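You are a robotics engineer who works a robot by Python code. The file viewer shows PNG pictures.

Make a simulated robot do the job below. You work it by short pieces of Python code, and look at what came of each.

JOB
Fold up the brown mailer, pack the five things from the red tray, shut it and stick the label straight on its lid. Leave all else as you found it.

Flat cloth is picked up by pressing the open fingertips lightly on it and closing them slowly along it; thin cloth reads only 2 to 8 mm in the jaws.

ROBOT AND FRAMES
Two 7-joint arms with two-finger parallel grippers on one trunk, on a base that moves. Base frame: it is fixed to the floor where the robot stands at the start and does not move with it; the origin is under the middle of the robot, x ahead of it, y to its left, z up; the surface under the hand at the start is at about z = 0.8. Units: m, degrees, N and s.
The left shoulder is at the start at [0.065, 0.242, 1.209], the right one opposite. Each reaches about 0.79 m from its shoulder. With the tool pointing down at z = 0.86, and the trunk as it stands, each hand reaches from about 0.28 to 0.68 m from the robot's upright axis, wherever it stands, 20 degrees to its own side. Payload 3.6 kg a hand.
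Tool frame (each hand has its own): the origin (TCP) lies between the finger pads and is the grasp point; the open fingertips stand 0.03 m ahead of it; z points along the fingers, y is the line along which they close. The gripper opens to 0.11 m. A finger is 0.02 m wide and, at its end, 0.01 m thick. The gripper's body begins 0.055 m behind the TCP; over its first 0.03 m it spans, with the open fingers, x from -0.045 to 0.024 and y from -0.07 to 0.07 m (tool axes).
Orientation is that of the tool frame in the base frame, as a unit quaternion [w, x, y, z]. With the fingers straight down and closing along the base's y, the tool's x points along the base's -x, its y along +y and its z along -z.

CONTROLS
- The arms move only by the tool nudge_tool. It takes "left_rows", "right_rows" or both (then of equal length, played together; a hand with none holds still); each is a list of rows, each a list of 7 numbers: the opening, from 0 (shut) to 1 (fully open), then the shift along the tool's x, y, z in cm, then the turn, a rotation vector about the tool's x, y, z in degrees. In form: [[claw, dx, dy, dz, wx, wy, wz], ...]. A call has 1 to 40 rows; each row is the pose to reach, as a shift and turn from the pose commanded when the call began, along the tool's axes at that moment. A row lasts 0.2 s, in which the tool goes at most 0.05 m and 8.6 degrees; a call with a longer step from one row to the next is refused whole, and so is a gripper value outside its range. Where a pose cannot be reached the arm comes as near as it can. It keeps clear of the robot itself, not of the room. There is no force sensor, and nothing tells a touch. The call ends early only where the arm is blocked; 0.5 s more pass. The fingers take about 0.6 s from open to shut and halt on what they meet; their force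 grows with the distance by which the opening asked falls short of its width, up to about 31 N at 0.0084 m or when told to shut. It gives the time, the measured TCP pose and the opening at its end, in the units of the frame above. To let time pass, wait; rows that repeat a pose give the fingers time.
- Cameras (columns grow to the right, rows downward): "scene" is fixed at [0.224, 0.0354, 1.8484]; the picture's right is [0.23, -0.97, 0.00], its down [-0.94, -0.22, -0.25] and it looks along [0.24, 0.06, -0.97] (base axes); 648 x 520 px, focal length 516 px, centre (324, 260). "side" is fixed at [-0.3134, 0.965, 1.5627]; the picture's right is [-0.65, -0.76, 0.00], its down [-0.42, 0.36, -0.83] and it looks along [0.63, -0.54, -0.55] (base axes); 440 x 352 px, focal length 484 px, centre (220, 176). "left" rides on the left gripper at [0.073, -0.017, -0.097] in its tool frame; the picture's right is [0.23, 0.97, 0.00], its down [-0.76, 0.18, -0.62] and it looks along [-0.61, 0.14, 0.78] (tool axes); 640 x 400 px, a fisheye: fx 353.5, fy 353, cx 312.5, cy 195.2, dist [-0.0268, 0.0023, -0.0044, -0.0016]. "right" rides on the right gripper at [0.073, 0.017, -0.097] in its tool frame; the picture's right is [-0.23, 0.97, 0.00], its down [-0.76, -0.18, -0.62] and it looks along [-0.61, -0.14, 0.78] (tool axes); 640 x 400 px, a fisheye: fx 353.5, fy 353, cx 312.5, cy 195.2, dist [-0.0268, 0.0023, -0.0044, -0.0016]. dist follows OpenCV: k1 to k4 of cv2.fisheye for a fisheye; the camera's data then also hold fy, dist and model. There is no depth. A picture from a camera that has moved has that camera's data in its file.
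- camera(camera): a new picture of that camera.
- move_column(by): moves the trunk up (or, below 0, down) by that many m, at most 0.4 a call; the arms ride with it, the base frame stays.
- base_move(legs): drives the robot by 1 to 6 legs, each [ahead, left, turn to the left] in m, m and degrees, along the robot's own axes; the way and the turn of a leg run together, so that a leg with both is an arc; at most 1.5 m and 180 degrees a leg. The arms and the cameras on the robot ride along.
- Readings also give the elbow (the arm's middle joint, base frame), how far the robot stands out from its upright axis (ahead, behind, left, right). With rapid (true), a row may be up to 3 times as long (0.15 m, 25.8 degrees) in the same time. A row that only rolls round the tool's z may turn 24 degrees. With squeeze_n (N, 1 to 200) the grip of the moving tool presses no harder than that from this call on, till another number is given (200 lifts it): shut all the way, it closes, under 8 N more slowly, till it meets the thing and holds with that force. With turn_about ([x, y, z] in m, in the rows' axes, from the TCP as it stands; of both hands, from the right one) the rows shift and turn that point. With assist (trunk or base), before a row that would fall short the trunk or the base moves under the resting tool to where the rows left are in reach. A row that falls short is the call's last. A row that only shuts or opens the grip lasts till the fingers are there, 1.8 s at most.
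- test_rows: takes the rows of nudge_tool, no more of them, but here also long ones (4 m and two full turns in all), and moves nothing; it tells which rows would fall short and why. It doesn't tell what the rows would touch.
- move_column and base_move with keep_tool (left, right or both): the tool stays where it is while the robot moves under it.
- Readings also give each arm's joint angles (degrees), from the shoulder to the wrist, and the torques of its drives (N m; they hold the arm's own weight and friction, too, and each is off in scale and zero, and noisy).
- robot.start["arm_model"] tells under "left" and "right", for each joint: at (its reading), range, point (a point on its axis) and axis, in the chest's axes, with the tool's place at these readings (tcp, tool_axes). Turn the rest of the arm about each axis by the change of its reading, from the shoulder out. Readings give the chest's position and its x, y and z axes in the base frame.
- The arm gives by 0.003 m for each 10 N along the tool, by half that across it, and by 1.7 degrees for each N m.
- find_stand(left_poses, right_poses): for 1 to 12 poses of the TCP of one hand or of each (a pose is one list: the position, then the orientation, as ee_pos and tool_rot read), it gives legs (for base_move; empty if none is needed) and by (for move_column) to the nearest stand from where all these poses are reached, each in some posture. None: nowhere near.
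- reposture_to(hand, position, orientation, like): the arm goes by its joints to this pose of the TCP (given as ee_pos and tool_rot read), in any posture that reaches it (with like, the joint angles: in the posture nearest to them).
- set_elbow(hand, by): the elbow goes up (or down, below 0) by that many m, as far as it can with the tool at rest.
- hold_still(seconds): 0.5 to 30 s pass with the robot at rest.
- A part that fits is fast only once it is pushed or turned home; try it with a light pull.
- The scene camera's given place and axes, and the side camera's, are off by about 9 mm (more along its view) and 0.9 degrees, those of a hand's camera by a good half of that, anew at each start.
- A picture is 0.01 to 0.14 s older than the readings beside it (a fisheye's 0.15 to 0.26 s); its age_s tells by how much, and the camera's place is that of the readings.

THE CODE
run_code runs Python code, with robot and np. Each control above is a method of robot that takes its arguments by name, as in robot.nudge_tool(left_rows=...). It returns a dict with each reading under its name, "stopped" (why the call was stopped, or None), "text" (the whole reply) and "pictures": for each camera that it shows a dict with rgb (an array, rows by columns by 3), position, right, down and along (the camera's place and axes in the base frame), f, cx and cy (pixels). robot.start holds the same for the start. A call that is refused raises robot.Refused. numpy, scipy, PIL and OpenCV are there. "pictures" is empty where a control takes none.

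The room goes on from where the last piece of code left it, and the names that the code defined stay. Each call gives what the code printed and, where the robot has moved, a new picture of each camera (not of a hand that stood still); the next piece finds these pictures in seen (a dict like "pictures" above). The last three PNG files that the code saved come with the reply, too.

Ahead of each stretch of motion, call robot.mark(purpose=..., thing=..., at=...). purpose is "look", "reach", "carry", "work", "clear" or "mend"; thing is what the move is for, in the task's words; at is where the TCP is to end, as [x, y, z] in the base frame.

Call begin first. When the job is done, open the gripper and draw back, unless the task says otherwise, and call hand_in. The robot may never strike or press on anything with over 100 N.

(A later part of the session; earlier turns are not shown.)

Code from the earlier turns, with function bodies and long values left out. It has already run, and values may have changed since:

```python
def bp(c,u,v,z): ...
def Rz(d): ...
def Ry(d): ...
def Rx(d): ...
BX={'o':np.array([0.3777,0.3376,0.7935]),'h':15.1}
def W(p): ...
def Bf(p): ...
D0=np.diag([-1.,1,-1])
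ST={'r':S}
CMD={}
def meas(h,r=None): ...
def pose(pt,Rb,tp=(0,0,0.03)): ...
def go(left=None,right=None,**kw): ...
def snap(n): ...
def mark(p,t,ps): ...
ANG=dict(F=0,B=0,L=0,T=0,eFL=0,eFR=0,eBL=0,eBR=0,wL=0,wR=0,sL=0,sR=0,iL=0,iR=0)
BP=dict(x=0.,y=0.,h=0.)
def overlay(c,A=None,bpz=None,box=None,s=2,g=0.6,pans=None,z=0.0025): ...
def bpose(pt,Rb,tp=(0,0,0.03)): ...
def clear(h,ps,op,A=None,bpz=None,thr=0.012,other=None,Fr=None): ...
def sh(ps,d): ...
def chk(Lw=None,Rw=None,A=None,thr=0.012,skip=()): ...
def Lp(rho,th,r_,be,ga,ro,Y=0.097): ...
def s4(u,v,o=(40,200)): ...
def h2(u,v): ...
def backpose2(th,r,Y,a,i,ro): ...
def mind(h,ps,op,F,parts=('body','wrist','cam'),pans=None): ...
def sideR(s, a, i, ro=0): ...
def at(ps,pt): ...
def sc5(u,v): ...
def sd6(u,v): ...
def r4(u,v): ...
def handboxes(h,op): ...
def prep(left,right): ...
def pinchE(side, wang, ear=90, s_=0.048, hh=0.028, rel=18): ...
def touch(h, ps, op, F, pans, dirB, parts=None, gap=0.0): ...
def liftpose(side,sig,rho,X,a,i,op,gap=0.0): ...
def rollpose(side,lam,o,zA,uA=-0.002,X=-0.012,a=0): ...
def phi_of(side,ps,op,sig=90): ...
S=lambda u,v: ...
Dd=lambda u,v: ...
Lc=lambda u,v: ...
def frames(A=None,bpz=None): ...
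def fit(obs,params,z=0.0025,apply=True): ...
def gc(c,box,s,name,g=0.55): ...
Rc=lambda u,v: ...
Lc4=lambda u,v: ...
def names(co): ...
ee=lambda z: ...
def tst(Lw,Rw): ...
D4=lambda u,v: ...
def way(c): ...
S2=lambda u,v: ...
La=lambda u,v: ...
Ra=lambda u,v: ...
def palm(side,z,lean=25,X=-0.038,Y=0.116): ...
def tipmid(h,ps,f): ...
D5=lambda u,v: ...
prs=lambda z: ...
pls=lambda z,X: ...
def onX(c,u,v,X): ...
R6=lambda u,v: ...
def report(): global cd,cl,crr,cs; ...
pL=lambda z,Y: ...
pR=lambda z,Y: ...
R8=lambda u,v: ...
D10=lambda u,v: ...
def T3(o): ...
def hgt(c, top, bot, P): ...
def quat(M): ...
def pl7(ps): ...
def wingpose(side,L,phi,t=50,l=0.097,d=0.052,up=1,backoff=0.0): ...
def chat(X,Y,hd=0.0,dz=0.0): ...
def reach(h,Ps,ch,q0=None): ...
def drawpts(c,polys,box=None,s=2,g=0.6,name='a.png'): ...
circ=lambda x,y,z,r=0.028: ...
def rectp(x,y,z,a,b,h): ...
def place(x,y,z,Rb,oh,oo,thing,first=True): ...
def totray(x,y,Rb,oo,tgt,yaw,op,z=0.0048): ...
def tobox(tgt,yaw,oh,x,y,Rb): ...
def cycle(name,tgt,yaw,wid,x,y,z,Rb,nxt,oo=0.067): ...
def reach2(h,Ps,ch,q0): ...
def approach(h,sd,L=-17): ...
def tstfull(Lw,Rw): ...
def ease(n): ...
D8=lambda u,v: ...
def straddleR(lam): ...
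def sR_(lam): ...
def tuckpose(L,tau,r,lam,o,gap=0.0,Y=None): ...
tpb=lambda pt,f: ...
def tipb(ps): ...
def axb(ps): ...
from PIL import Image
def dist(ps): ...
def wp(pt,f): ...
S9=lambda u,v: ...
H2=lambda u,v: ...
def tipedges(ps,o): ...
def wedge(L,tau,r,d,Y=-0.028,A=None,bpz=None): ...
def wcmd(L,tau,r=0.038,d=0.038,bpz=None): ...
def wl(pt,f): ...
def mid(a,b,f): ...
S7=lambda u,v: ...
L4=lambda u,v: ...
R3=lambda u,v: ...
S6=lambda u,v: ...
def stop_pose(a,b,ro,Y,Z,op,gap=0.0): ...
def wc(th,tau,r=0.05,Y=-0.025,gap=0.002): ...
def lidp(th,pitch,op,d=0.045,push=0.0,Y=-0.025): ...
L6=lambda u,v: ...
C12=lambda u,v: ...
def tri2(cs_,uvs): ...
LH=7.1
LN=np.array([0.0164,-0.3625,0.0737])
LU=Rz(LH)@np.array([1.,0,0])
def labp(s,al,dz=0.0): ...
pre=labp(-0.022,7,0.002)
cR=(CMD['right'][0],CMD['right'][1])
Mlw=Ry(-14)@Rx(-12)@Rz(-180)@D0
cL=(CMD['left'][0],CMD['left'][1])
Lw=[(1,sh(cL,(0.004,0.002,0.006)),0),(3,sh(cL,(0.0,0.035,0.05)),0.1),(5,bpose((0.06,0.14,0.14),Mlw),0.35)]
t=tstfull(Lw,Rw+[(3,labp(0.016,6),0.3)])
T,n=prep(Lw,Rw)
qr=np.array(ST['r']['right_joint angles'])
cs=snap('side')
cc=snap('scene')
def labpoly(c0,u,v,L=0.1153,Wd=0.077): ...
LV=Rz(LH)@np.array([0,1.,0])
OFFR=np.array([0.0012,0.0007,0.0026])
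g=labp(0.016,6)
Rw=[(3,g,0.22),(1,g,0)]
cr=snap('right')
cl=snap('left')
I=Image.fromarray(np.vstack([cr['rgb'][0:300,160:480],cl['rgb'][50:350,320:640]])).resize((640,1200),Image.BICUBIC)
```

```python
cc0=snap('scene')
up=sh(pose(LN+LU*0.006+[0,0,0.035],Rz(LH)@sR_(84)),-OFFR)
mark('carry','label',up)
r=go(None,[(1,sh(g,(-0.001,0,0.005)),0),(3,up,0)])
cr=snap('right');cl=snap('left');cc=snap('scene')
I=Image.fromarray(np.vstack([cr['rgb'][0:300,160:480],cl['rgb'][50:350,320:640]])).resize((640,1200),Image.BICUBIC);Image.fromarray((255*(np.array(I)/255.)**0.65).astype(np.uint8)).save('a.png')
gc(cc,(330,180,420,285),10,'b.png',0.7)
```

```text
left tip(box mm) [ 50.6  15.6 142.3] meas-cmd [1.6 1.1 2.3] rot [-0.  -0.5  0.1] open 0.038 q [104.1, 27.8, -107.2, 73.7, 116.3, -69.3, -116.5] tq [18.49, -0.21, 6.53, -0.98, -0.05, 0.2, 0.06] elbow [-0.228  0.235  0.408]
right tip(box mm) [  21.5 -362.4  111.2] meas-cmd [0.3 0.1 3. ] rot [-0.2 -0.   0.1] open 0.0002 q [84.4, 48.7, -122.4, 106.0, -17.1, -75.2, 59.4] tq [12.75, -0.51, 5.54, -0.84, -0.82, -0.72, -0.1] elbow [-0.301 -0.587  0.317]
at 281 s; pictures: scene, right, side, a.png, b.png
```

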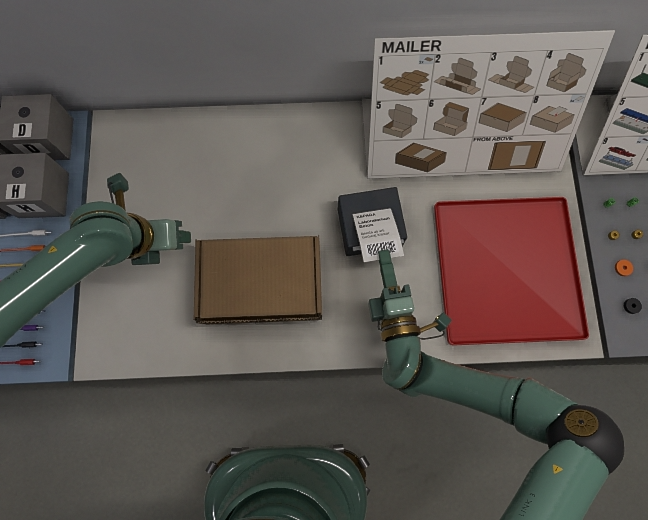

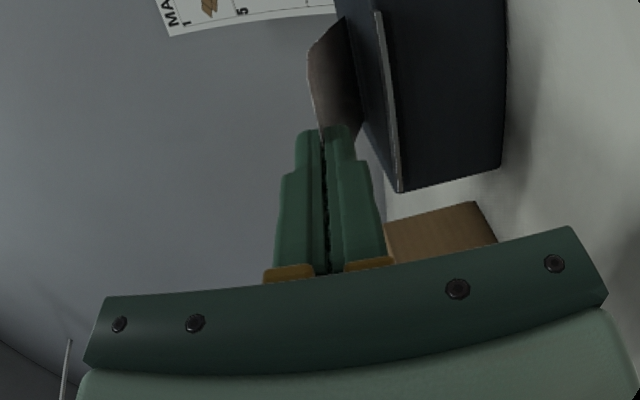

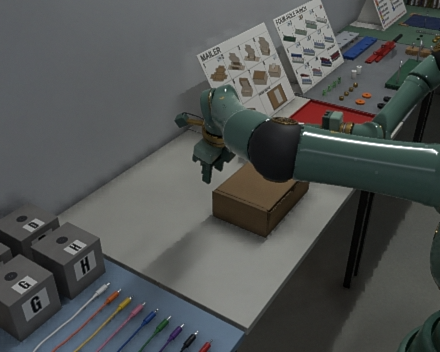

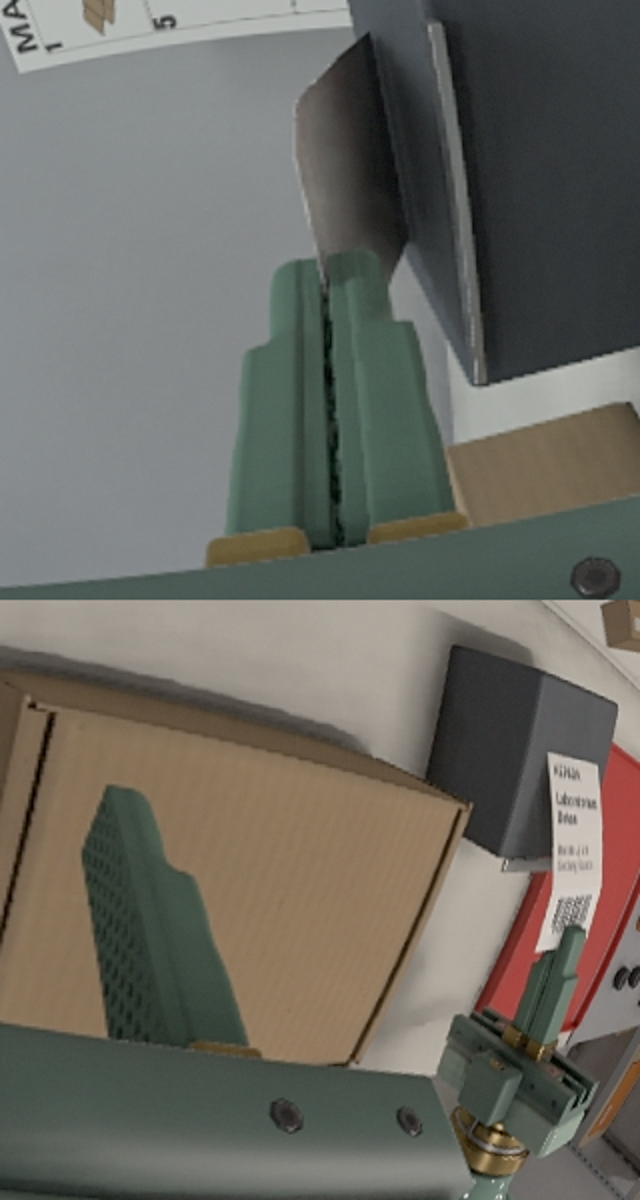

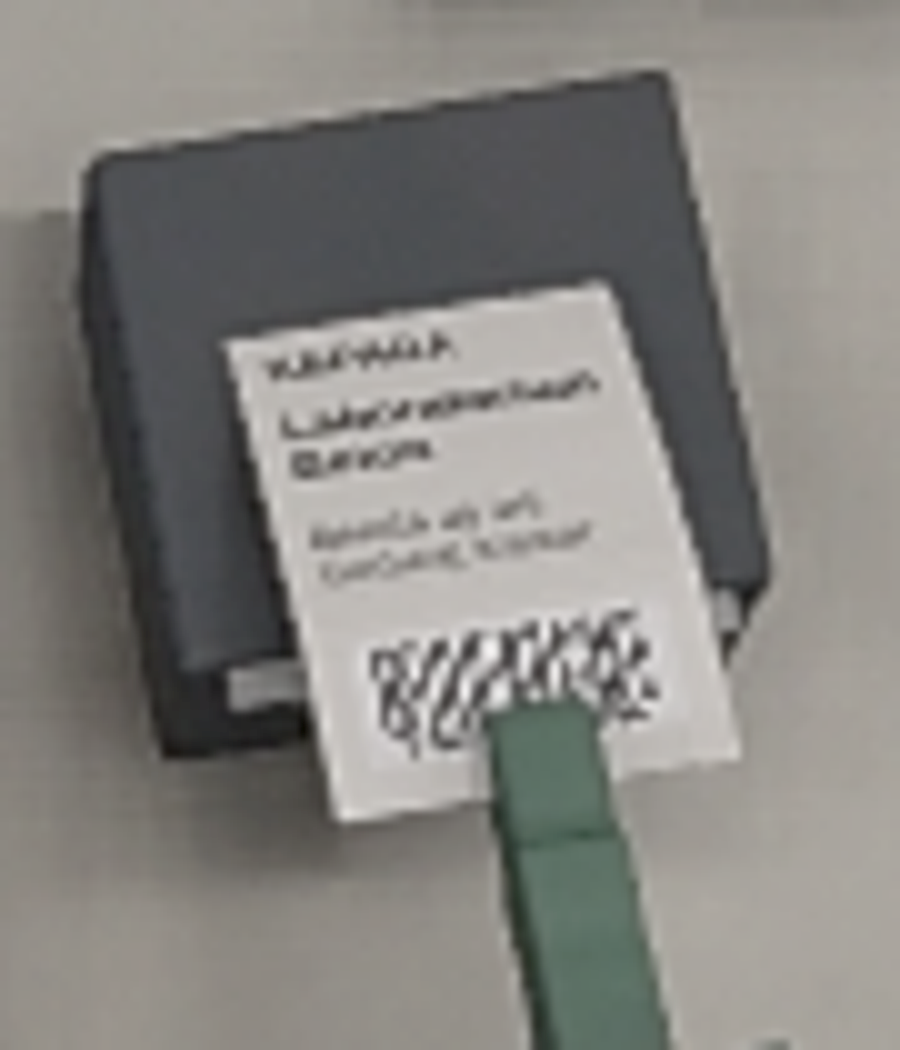

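```python
from scipy.ndimage import map_coordinates
def edge(c,a,b,hw=2.5,n=30,sign=0):
    im=c['rgb'].astype(float).mean(2);a=np.array(a,float);b=np.array(b,float);t=(b-a)/np.linalg.norm(b-a);nn=np.array([-t[1],t[0]]);out=[]
    s=np.arange(-hw,hw+1e-6,0.1)
    for f in np.linspace(0,1,n):
        p=a+(b-a)*f;P=p+s[:,None]*nn;v=map_coordinates(im,[P[:,1],P[:,0]],order=3,mode='nearest');gd=np.gradient(v)
        gd=np.abs(gd) if sign==0 else np.clip(gd*sign,0,None)
        w=np.clip(gd-gd.max()*0.5,0,None);out.append(p+nn*(w@s/w.sum()))
    return np.array(out)
def line3(c,uv,z):
    P=np.array([Bf(bp(c,u,v,0.8+z)) for u,v in uv])[:,:2];m=P.mean(0);d=np.linalg.svd(P-m)[2][0];res=(P-m)@np.array([-d[1],d[0]])
    k=abs(res)<2.5*res.std()+1e-5;P=P[k];m=P.mean(0);d=np.linalg.svd(P-m)[2][0]
    ang=(np.degrees(np.arctan2(d[1],d[0]))+45)%90-45
    return np.round(m*1e3,1),round(ang,2),round(res.std()*1e3,2)
Q7=lambda u,v:(180+u/7-.5,220+v/7-.5)
for nm,a,b,sg in(('back',(180,146),(910,113),-1),('front',(180,688),(920,655),-1),('left',(152,170),(143,660),-1),('right',(933,135),(952,630),1),('Lwall',(106,170),(98,660),1),('Rwall',(973,135),(995,630),-1)):
    print(nm,line3(cc0,edge(cc0,Q7(*a),Q7(*b),hw=1.6,sign=sg),0.080))
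gc(cl,(560,110,640,240),9,'a.png',0.65)
gc(cr,(280,0,400,160),7,'b.png',0.6)
```

```text
back (array([  66.1, -126.4]), np.float64(0.12), np.float64(0.33))
front (array([ -85.6, -127.1]), np.float64(0.11), np.float64(0.32))
left (array([-11.5, -17.8]), np.float64(0.22), np.float64(0.32))
right (array([  -9.9, -233.8]), np.float64(0.18), np.float64(0.22))
Lwall (array([-11. ,  -5.7]), np.float64(0.18), np.float64(0.33))
Rwall (array([ -10.3, -246. ]), np.float64(0.05), np.float64(0.33))
at 281 s; pictures: a.png, b.png
```

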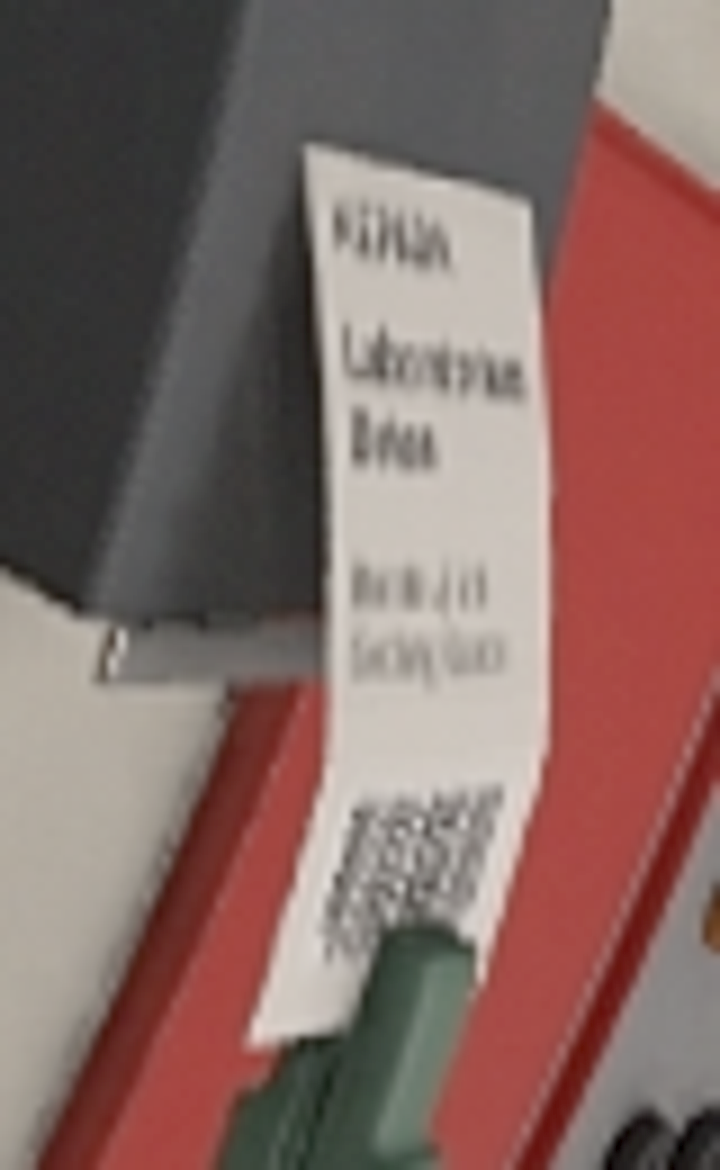

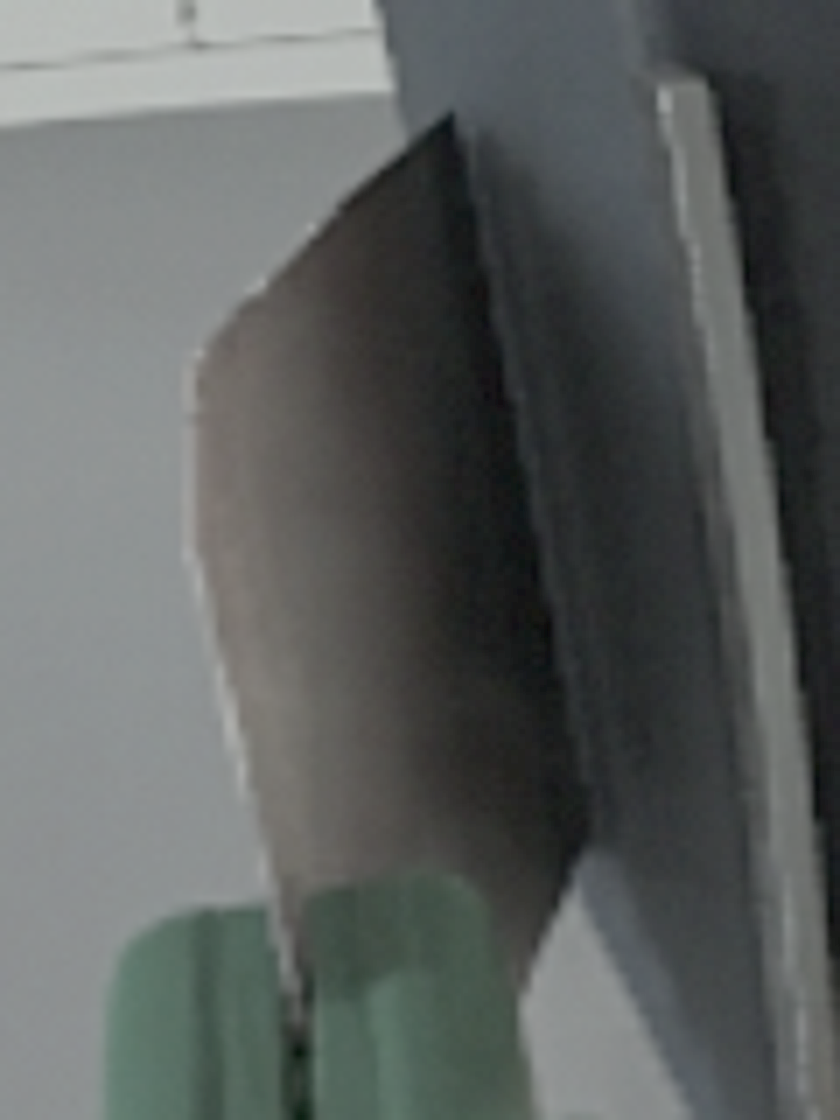

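```python
L9=lambda u,v:(560+u/9-.5,110+v/9-.5);C10=lambda u,v:(330+u/10-.5,180+v/10-.5);R7=lambda u,v:(280+u/7-.5,v/7-.5)
pr,Mr=meas('right');tipw=pr+Mr[:,2]*0.03
res={}
for k,ob in {'BL':([cl,cc,cr],[L9(304,143),C10(220,340),R7(596,830)]),'BR':([cl,cc,cr],[L9(531,202),C10(607,281),R7(453,112)]),'FL':([cl,cc],[L9(248,1047),C10(337,825)])}.items():
    p,e=tri2(*ob);res[k]=p;print(k,np.round(p*1e3,1),e,'tool',np.round(Mr.T@(W(p)-tipw)*1e3,1))
print('tip',np.round(Bf(tipw)*1e3,1),np.round((Rz(-BX['h'])@Mr).T,3))
print('near edge',line3(cc,np.r_[edge(cc,C10(350,822),C10(480,801),1.6,12,-1),edge(cc,C10(630,776),C10(730,759),1.6,10,-1)],0.113))
print('far edge',line3(cc,edge(cc,C10(240,337),C10(590,283),1.6,30,1),0.078))
print('tool x heading',np.degrees(np.arctan2(*( (Rz(-BX['h'])@Mr)[:2,0]*[1,-1]))))
LIDC=np.array([-0.00975,-0.1258]);BP.update({'x':-0.0105,'y':-0.1258,'h':0.15})
```

```text
BL [ 108.3 -309.8   78.4] [[2.8, -0.0], [-0.7, 0.5], [3.7, -0.1]] tool [-41.4  22.7  95.6]
BR [ 117.3 -385.5   79.2] [[2.3, 0.2], [-1.2, 0.6], [3.4, -2.0]] tool [34.8 22.3 95. ]
FL [   1.5 -325.6  109. ] [[1.1, -1.1], [-0.3, 1.0]] tool [-39.    3.6 -14.9]
tip [  21.5 -362.4  111.2] [[ 0.125 -0.992  0.004]
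 [-0.103 -0.017 -0.995]
 [ 0.987  0.124 -0.105]]
near edge (array([   7.7, -363. ]), np.float64(7.7), np.float64(0.3))
far edge (array([ 113.7, -350. ]), np.float64(7.29), np.float64(0.28))
tool x heading 7.193879284480177
at 281 s; pictures: none, as the robot has not moved
```

```python
def lay(X,Z,al,Y=-0.1265,hd=-0.05): return sh(pose((X,Y,Z),Rz(hd)@sR_(90-al)),-OFFR)
hov=lay(-0.045,0.130,6)
Rw=[(3,sh(pose((-0.012,-0.335,0.138),Rz(6)@sR_(84)),-OFFR),0),(5,lay(-0.042,0.140,6,Y=-0.185,hd=1.5),0),(4,hov,0)]
chk(None,Rw,thr=0.015)
t=tstfull(None,Rw+[(3,lay(-0.053,0.092,12),0),(2,lay(-0.08,0.096,12),0.1)]);print(t[0],t[2])
if t[2]=='every row is in reach':
    mark('carry','label',hov)
    r=go(None,Rw)
    cr=snap('right');cl=snap('left');cc=snap('scene')
    gc(cc,(180,220,340,340),7,'a.png',0.7);gc(cr,(240,0,480,240),4,'b.png',0.6);gc(cl,(340,60,620,300),4,'c.png',0.65)
```

```text
17 every row is in reach
left tip(box mm) [ 50.8  15.7 142.3] meas-cmd [1.7 1.3 2.3] rot [-0.  -0.6  0.1] open 0.038 q [104.0, 27.7, -107.2, 73.6, 116.3, -69.2, -116.5] tq [18.24, -0.64, 6.45, -1.04, -0.02, 0.23, 0.03] elbow [-0.225  0.233  0.408]
right tip(box mm) [ -45.5 -126.2  129.8] meas-cmd [0.7 1.  2.4] rot [-0.2 -0.2 -0.1] open 0.0002 q [66.2, 12.5, -102.1, 102.6, 11.2, -117.7, 49.9] tq [13.22, -3.51, 5.52, 1.76, -0.95, -0.51, -0.19] elbow [-0.255 -0.412  0.218]
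at 283 s; pictures: scene, right, side, a.png, b.png, c.png
```

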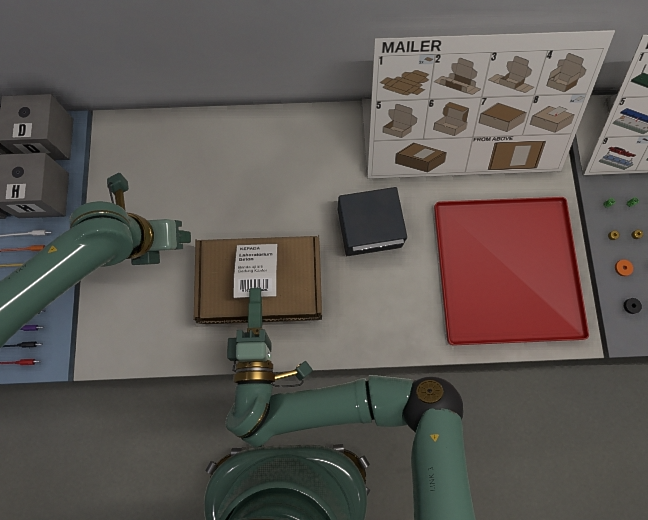

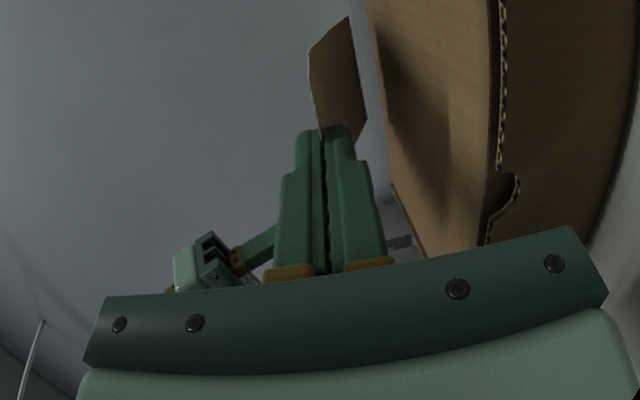

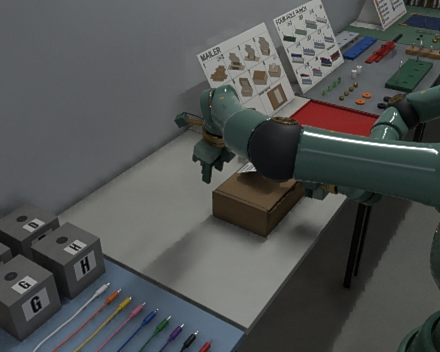

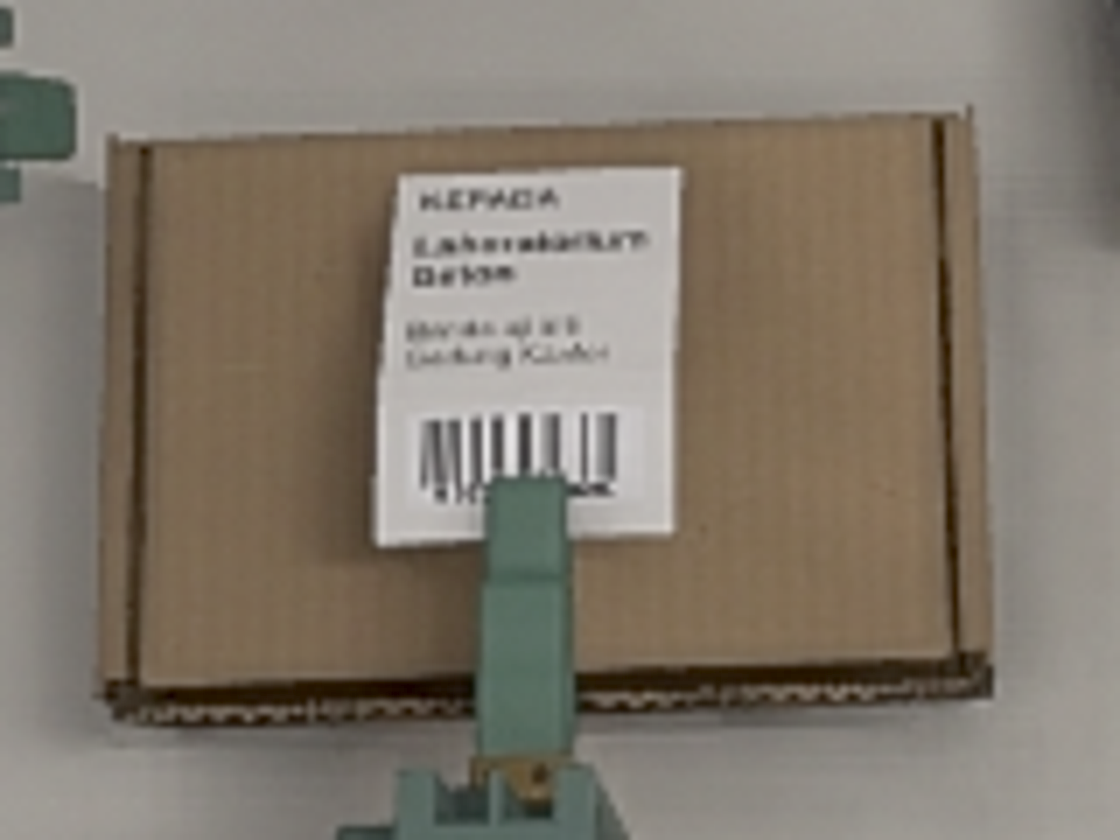

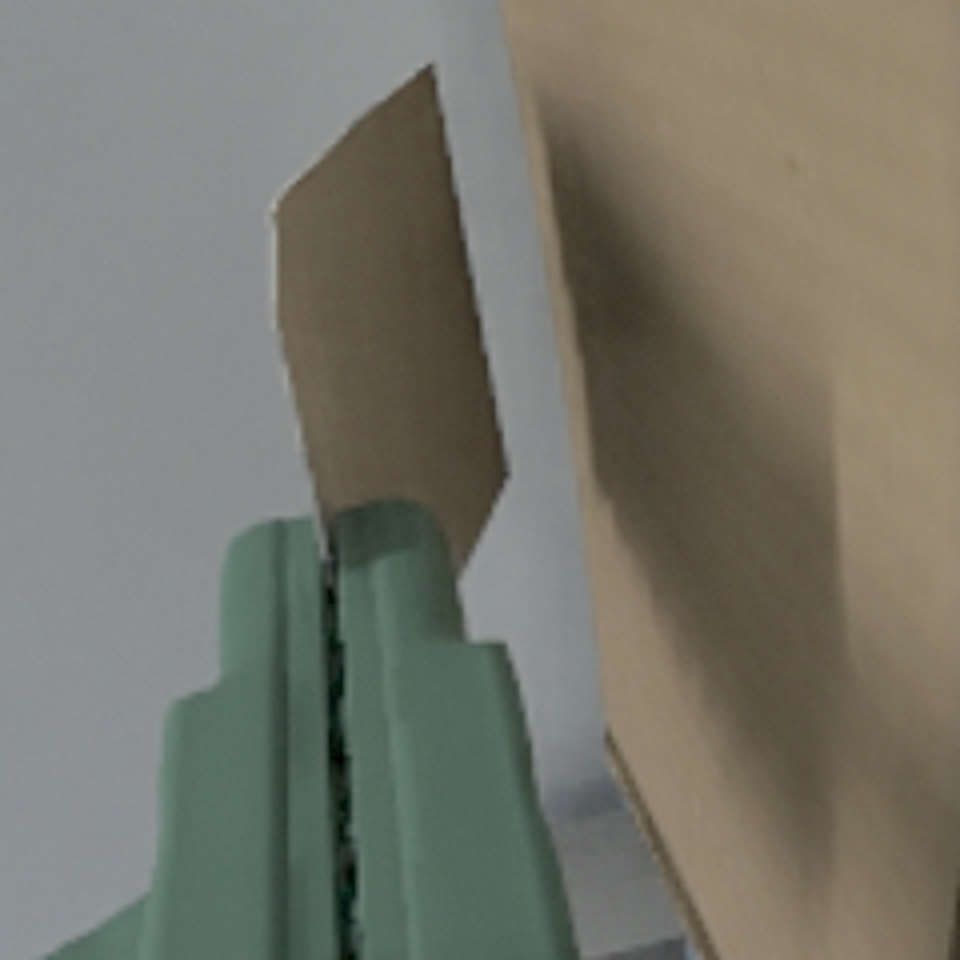

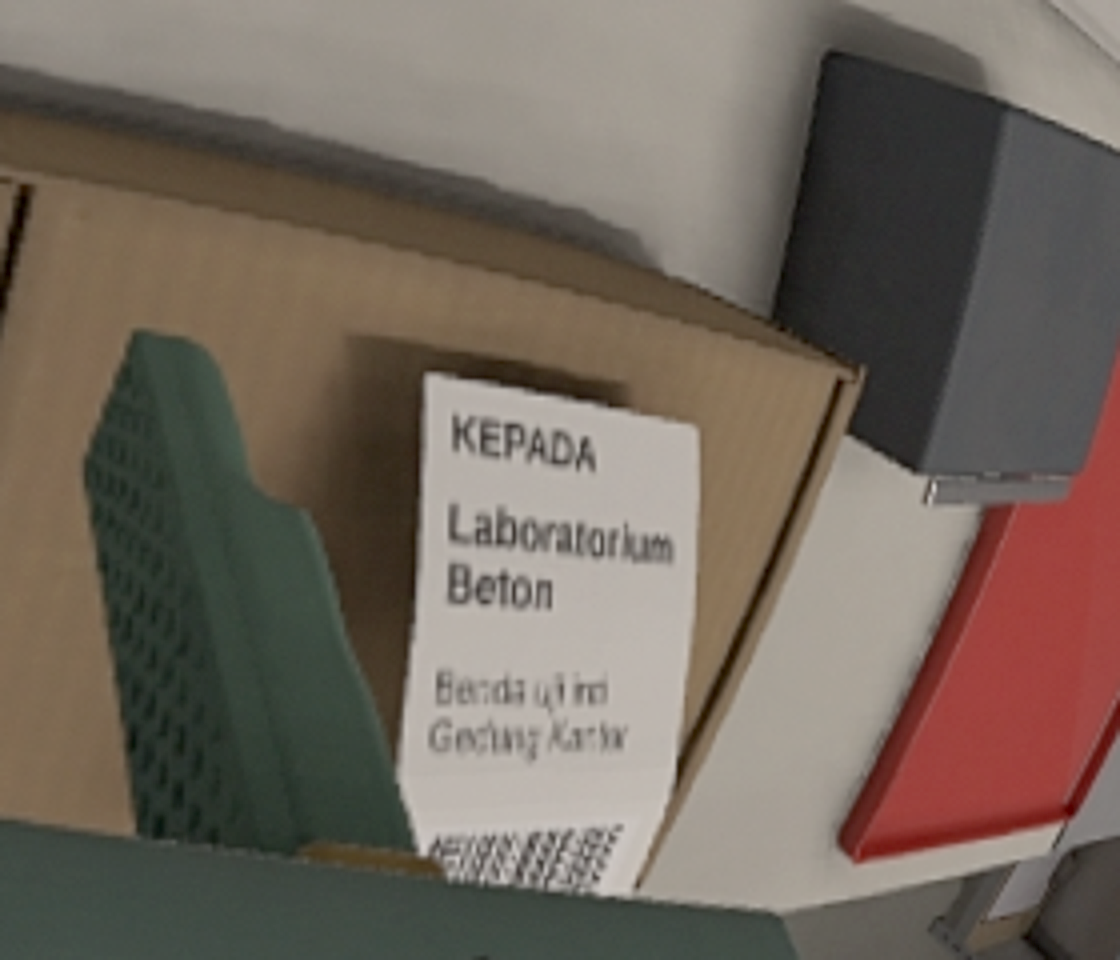

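```python
L4=lambda u,v:(340+u/4-.5,60+v/4-.5);R4=lambda u,v:(240+u/4-.5,v/4-.5)
for k,ob in {'BL':([cl,cc],[L4(425,371),Q7(400,175)]),'BR':([cl,cc],[L4(698,425),Q7(682,167)]),'h1L':([cl,cc],[L4(398,772),Q7(378,380)]),'h1R':([cl,cc],[L4(676,778),Q7(675,370)]),'BLr':([cr,cc],[R4(509,470),Q7(400,175)]),'BRr':([cr,cc],[R4(433,63),Q7(682,167)])}.items():
    p,e=tri2(*ob);print(k,np.round(p*1e3,1),e)
print('near',line3(cc,np.r_[edge(cc,Q7(390,547),Q7(470,543),1.6,12,-1),edge(cc,Q7(585,538),Q7(665,534),1.6,12,-1)],0.1313))
print('far',line3(cc,edge(cc,Q7(415,175),Q7(670,167),1.6,30,1),0.096))
def lr(a,b,sg,z0,z1):
    uv=edge(cc,a,b,1.6,14,sg);return np.round(np.array([Bf(bp(cc,u,v,0.8+z)) for (u,v),z in zip(uv,np.linspace(z0,z1,14))]).mean(0)*1e3,1)
print('seg1 L',lr(Q7(377,400),Q7(376,535),-1,0.1275,0.131),'R',lr(Q7(675,390),Q7(675,525),1,0.1275,0.131))
print('seg3 L',lr(Q7(399,185),Q7(390,265),-1,0.097,0.112),'R',lr(Q7(682,178),Q7(679,258),1,0.097,0.112))
# left camera: label far edge against lid back edge
print('lcam lid back',line3(cl,edge(cl,L4(60,190),L4(800,358),2.5,30,1),0.080),'label far',line3(cl,edge(cl,L4(440,374),L4(685,423),2.5,30,1),0.096))
# lid height at its front edge, front wall lean
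gc(cr,(440,0,640,260),4,'a.png',0.55)
overlay(cr,s=2).save('b.png')
```

```text
BL [ 47.  -88.1  95.9] [[2.1, -2.0], [-0.5, 1.0]]
BR [  46.9 -164.7   95.1] [[1.5, -1.6], [-0.4, 1.0]]
h1L [-15.6 -87.6 125.7] [[1.6, -1.2], [-0.5, 0.6]]
h1R [ -17.  -164.3  127.2] [[2.3, -2.0], [-0.7, 1.2]]
BLr [ 48.2 -89.   97.7] [[-0.1, -0.4], [-0.2, 0.1]]
BRr [  47.8 -164.3   97.5] [[-0.4, -2.0], [-0.7, 0.1]]
near (array([ -58.3, -127.7]), np.float64(0.4), np.float64(0.26))
far (array([  48.4, -127.6]), np.float64(0.32), np.float64(0.31))
seg1 L [-38.2 -89.  129.2] R [ -38.2 -164.9  129.2]
seg3 L [ 32.6 -89.1 104.5] R [  31.9 -165.3  104.5]
lcam lid back (array([  61.3, -101.3]), np.float64(0.78), np.float64(1.17)) label far (array([  45.1, -122.3]), np.float64(-0.01), np.float64(0.23))
at 283 s; pictures: a.png, b.png
```

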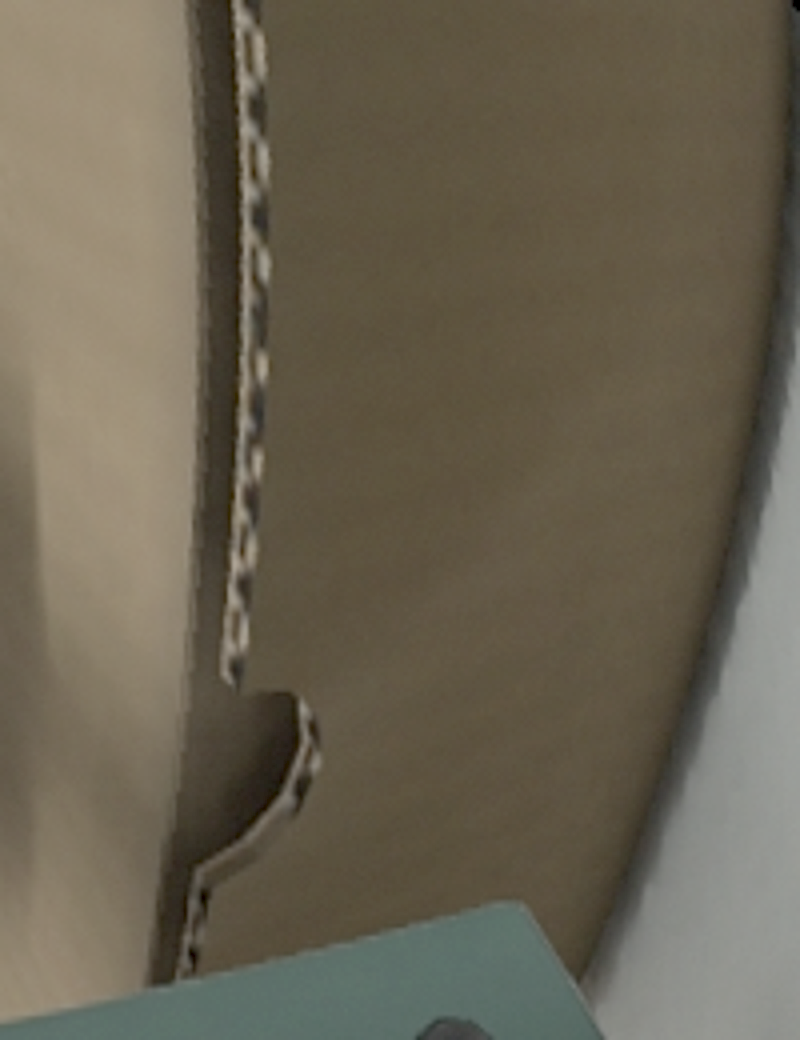

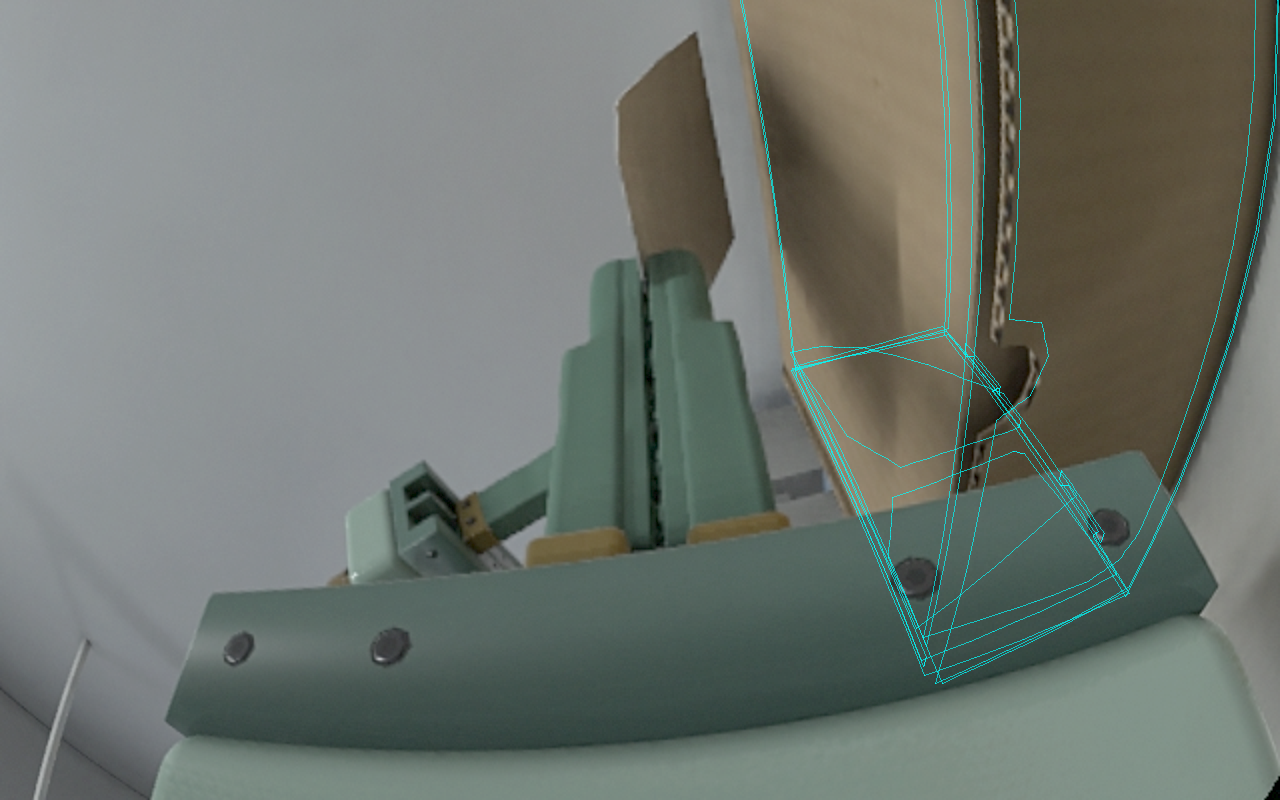

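```python
YL=-0.1254;HDL=-0.2
Rw=[(3,lay(-0.0457,0.114,6,YL,HDL),0),(1,lay(-0.0488,0.108,7,YL,HDL),0),(1,lay(-0.0512,0.102,8.5,YL,HDL),0),(2,lay(-0.0530,0.0935,11,YL,HDL),0)]
OFFL=np.array([0.0017,0.0005,0.0025]);MP=Ry(-8)@Rz(-180)@D0
def prs(X,Z,Y=-0.1258,M=None): return sh(pose((X,Y,Z),MP if M is None else M,(-0.01,0,0.03)),-OFFL)   # near (lower) edge of the fingertips
Lw=[(5,prs(0.030,0.118,-0.085),0.3),(3,prs(0.026,0.094),0.27)]
chk(Lw,Rw,thr=0.012)
t=tstfull(Lw+[(2,prs(0.026,0.075),0.27)],Rw);print(t[0],t[2])
if t[2]=='every row is in reach':
    mark('carry','label (lay it on the lid)',Rw[-1][1])
    r=go(Lw,Rw)
    cr=snap('right');cl=snap('left');cc=snap('scene')
    gc(cc,(180,220,340,340),7,'a.png',0.7);gc(cr,(240,0,480,240),4,'b.png',0.6);gc(cl,(0,0,640,400),2,'c.png',0.65)
```

```text
4 right ['f+/L:12', 'f+/T:12']
5 right ['f+/F:10', 'f+tip/L:9', 'f+/L:7', 'f+/T:7']
6 right ['f+/F:5', 'f+tip/L:4', 'f+/L:3', 'f+tip/T:9', 'f+/T:3']
7 right ['f+tip/F:12', 'f+/F:3', 'f+tip/L:1', 'f+/L:2', 'f-tip/L:11', 'f+tip/T:6', 'f+/T:2']
8 left ['f+tip/L:11', 'f-tip/L:11']
8 right ['f+tip/F:12', 'f+/F:3', 'f+tip/L:1', 'f+/L:2', 'f-tip/L:11', 'f+tip/T:6', 'f+/T:2']
10 every row is in reach
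left tip(box mm) [  37.2 -125.9   94.7] meas-cmd [3.  0.4 1.8] rot [ 0.3 -0.4  0.1] open 0.0304 q [98.5, -5.1, -111.4, 44.0, 123.2, -83.0, -106.9] tq [19.86, 0.54, 4.28, -1.48, -0.13, 0.04, 0.0] elbow [-0.207  0.06   0.377]
right tip(box mm) [ -52.9 -128.    93.3] meas-cmd [ 1.3 -1.9  2.4] rot [ 0.  -0.2  0.1] open 0.0002 q [64.2, 12.1, -103.0, 100.7, 12.8, -115.4, 50.6] tq [12.93, -3.47, 5.26, 1.82, -1.0, -0.59, -0.14] elbow [-0.262 -0.406  0.206]
at 286 s; pictures: scene, right, left, side, a.png, b.png, c.png
```

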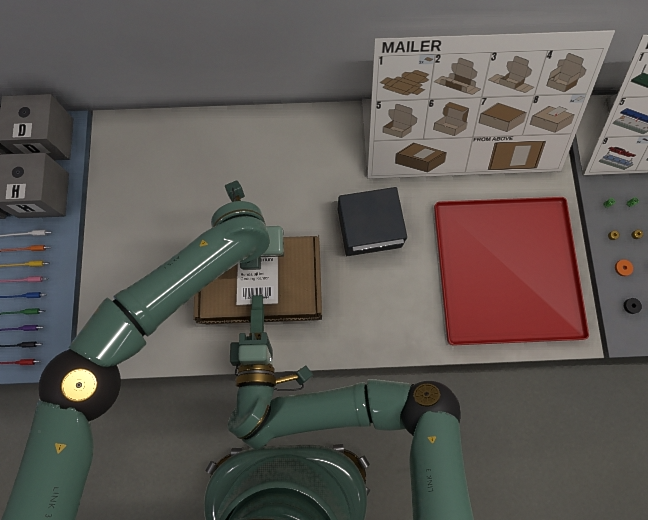

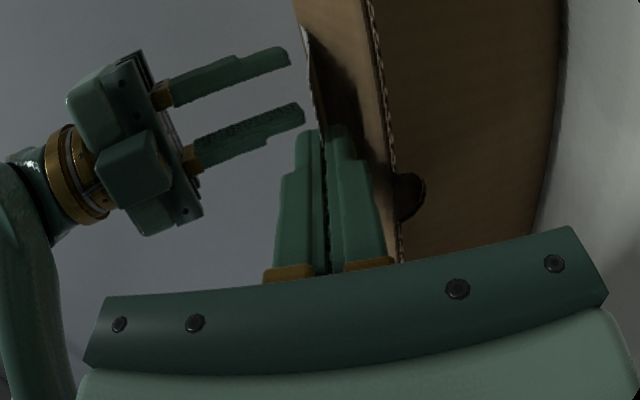

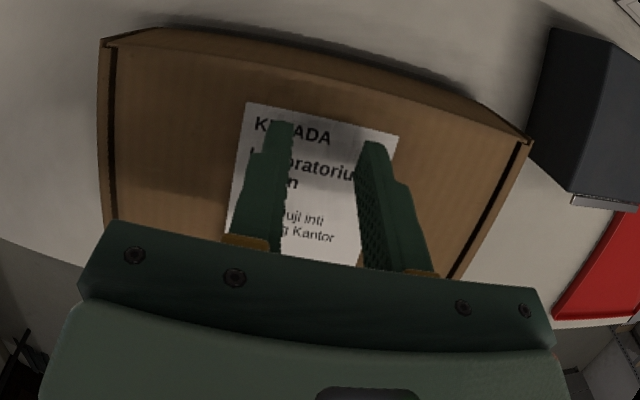

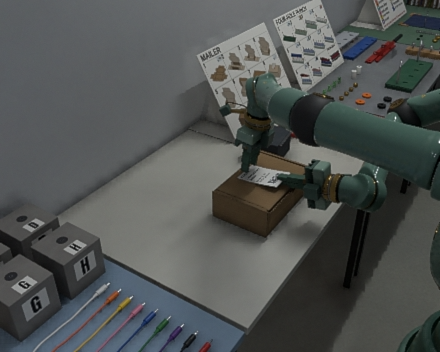

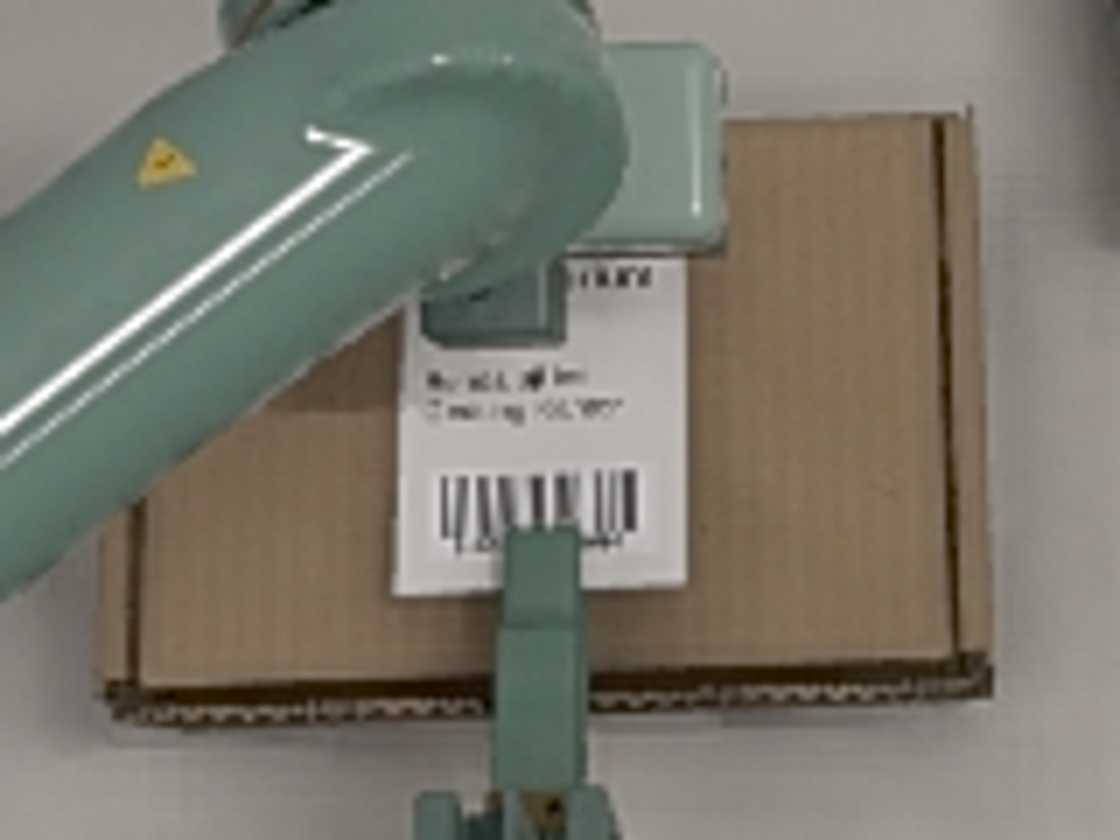

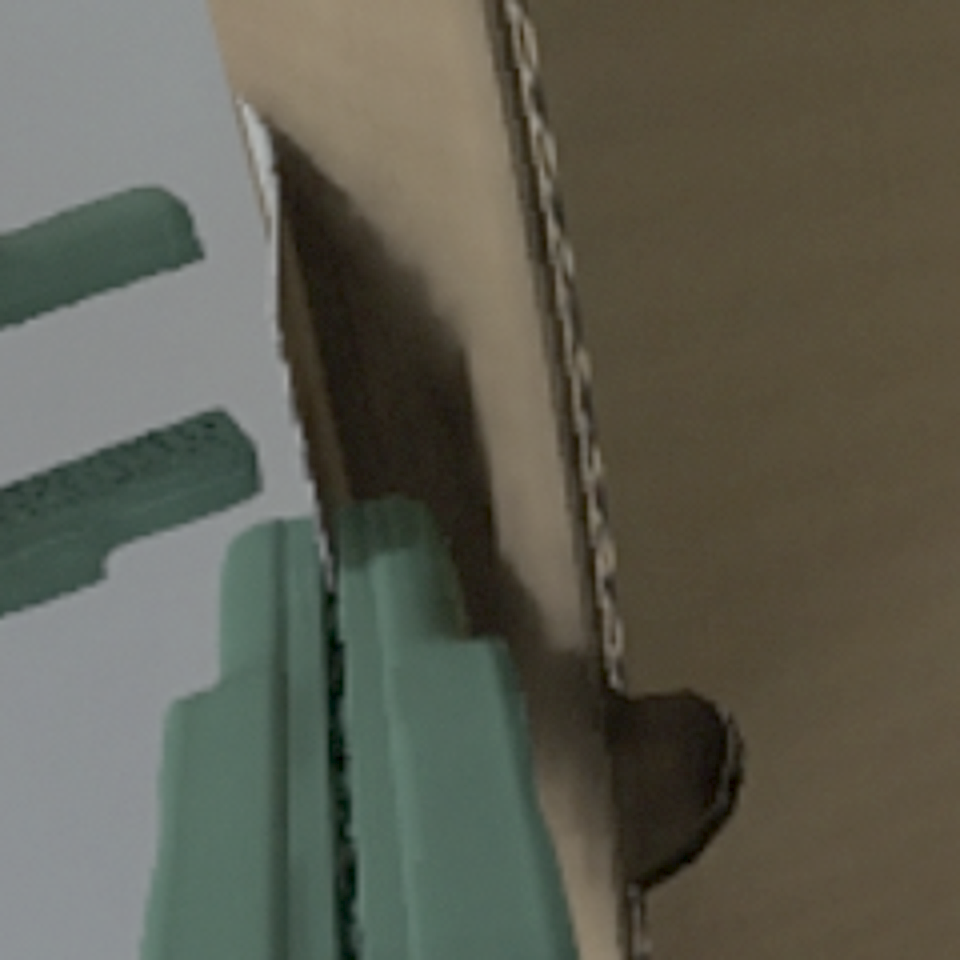

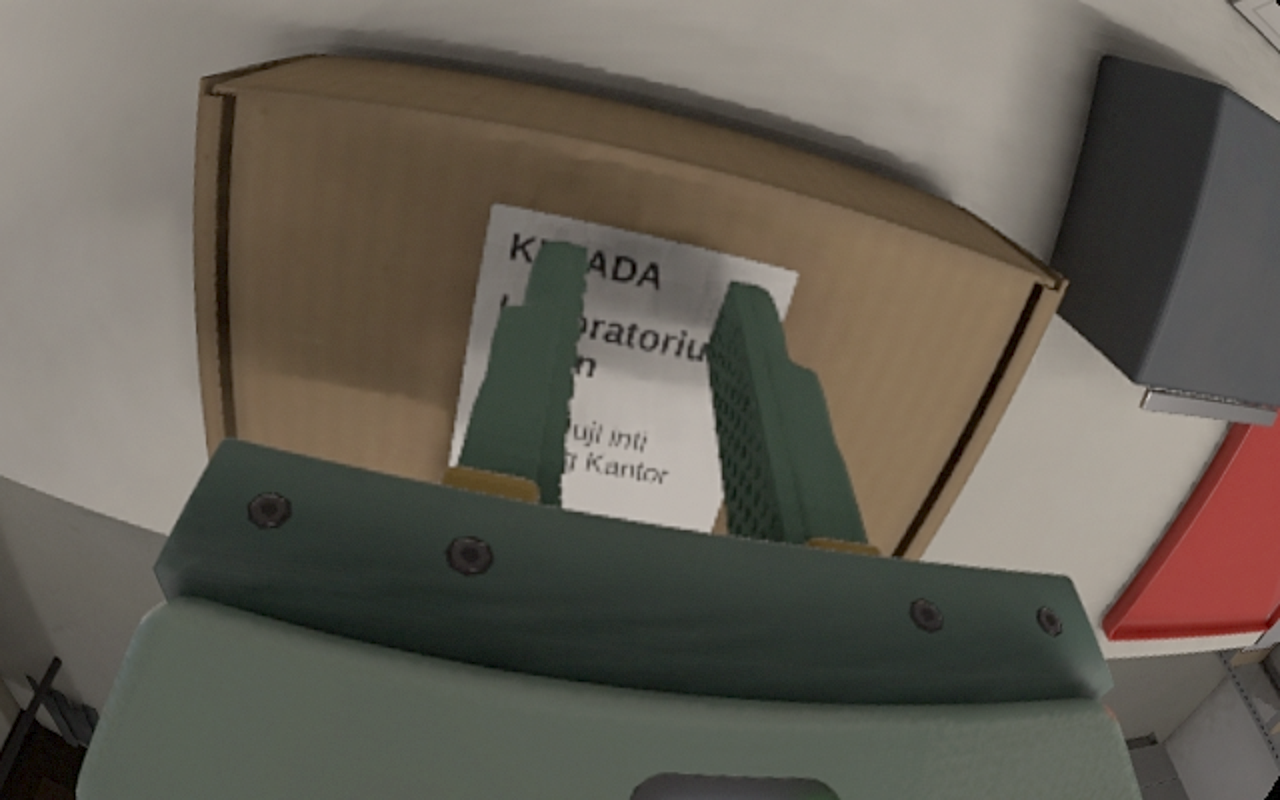

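```python
print('near',line3(cc,np.r_[edge(cc,Q7(405,597),Q7(490,593),1.6,12,-1),edge(cc,Q7(598,588),Q7(678,584),1.6,12,-1)],0.096))
print('L',lr(Q7(402,340),Q7(396,580),-1,0.083,0.095),'R',lr(Q7(686,275),Q7(686,570),1,0.081,0.095))
print('Lnear',lr(Q7(398,480),Q7(395,585),-1,0.090,0.0955),'Rnear',lr(Q7(686,470),Q7(686,575),1,0.090,0.0955))
print('Lfar',lr(Q7(403,335),Q7(400,420),-1,0.0825,0.087),'Rfar',lr(Q7(686,270),Q7(686,400),1,0.0805,0.086))
for nm,uv in (('BL',(492,204)),('BR',(799,272)),('lidBL',(236,96)),('lidBR',(1034,283)),('Lmid',(452,455)),('lidL',(233,430)),('lidR',(895,555))): print(nm,np.round(Bf(bp(cl,*H2(*uv),0.8805))*1e3,1))
```

```text
near (array([ -66. , -127.2]), np.float64(0.02), np.float64(0.32))
L [-28.3 -88.1  89. ] R [ -20.4 -164.9   88. ]
Lnear [-48.8 -88.4  92.7] Rnear [ -48.8 -165.    92.8]
Lfar [ -4.9 -88.1  84.7] Rfar [   4.6 -164.9   83.2]
BL [ 44.9 -86.1  80.5]
BR [  45.4 -161.7   80.5]
lidBL [ 62.3 -16.8  80.5]
lidBR [  61.8 -229.7   80.5]
Lmid [-28.5 -85.5  80.5]
lidL [-37.2 -15.8  80.5]
lidR [ -38.6 -230.5   80.5]
at 286 s; pictures: none, as the robot has not moved
```

```python
cR=(CMD['right'][0],CMD['right'][1])
p3=prs(0.0255,0.0745)
Lw=[(3,p3,0.27),(2,p3,0.27)]
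mark('work','label (press its far end on)',p3)
r=go(Lw,None)
Rw=[(2,sh(cR,(0,0,0.004)),0.075),(3,sh(cR,(-0.028,-0.002,0.008)),0.075),(5,pose((-0.085,-0.25,0.135),Rz(4)@sR_(72)),0.4)]
chk(None,Rw,thr=0.008)
t=tstfull(None,Rw);print(t[0],t[2])
gc(snap('right'),(240,0,480,240),4,'a.png',0.6)
```

```text
left tip(box mm) [  35.9 -126.    81.1] meas-cmd [2.2 0.3 7.7] rot [ 0.2 -0.2  0.1] open 0.0304 q [96.5, -5.8, -111.3, 42.4, 121.8, -81.9, -107.9] tq [14.06, -0.41, 2.64, -1.05, -0.02, 0.26, 0.02] elbow [-0.208  0.055  0.369]
right tip(box mm) [ -52.5 -128.    93.4] meas-cmd [ 1.7 -1.9  2.5] rot [ 0.1 -0.4  0. ] open 0.0002 q [64.3, 12.1, -103.1, 100.5, 12.8, -115.2, 50.6] tq [12.44, -4.72, 4.73, 2.62, -1.02, -0.64, -0.2] elbow [-0.262 -0.406  0.206]
1 right ['f+/F:2', 'f+tip/L:0', 'f+/L:2', 'f+tip/T:5', 'f+/T:2']
2 right ['f+/F:3', 'f+tip/L:1', 'f+/L:2', 'f+tip/T:6', 'f+/T:2']
3 right ['f+/F:3', 'f+tip/L:2', 'f+tip/T:6']
4 right ['f+tip/L:3', 'f+tip/T:4']
5 right ['f+tip/L:5', 'f+tip/T:5']
6 right ['f+tip/L:7', 'f+tip/T:7']
10 every row is in reach
at 287 s; pictures: scene, left, side, a.png
```

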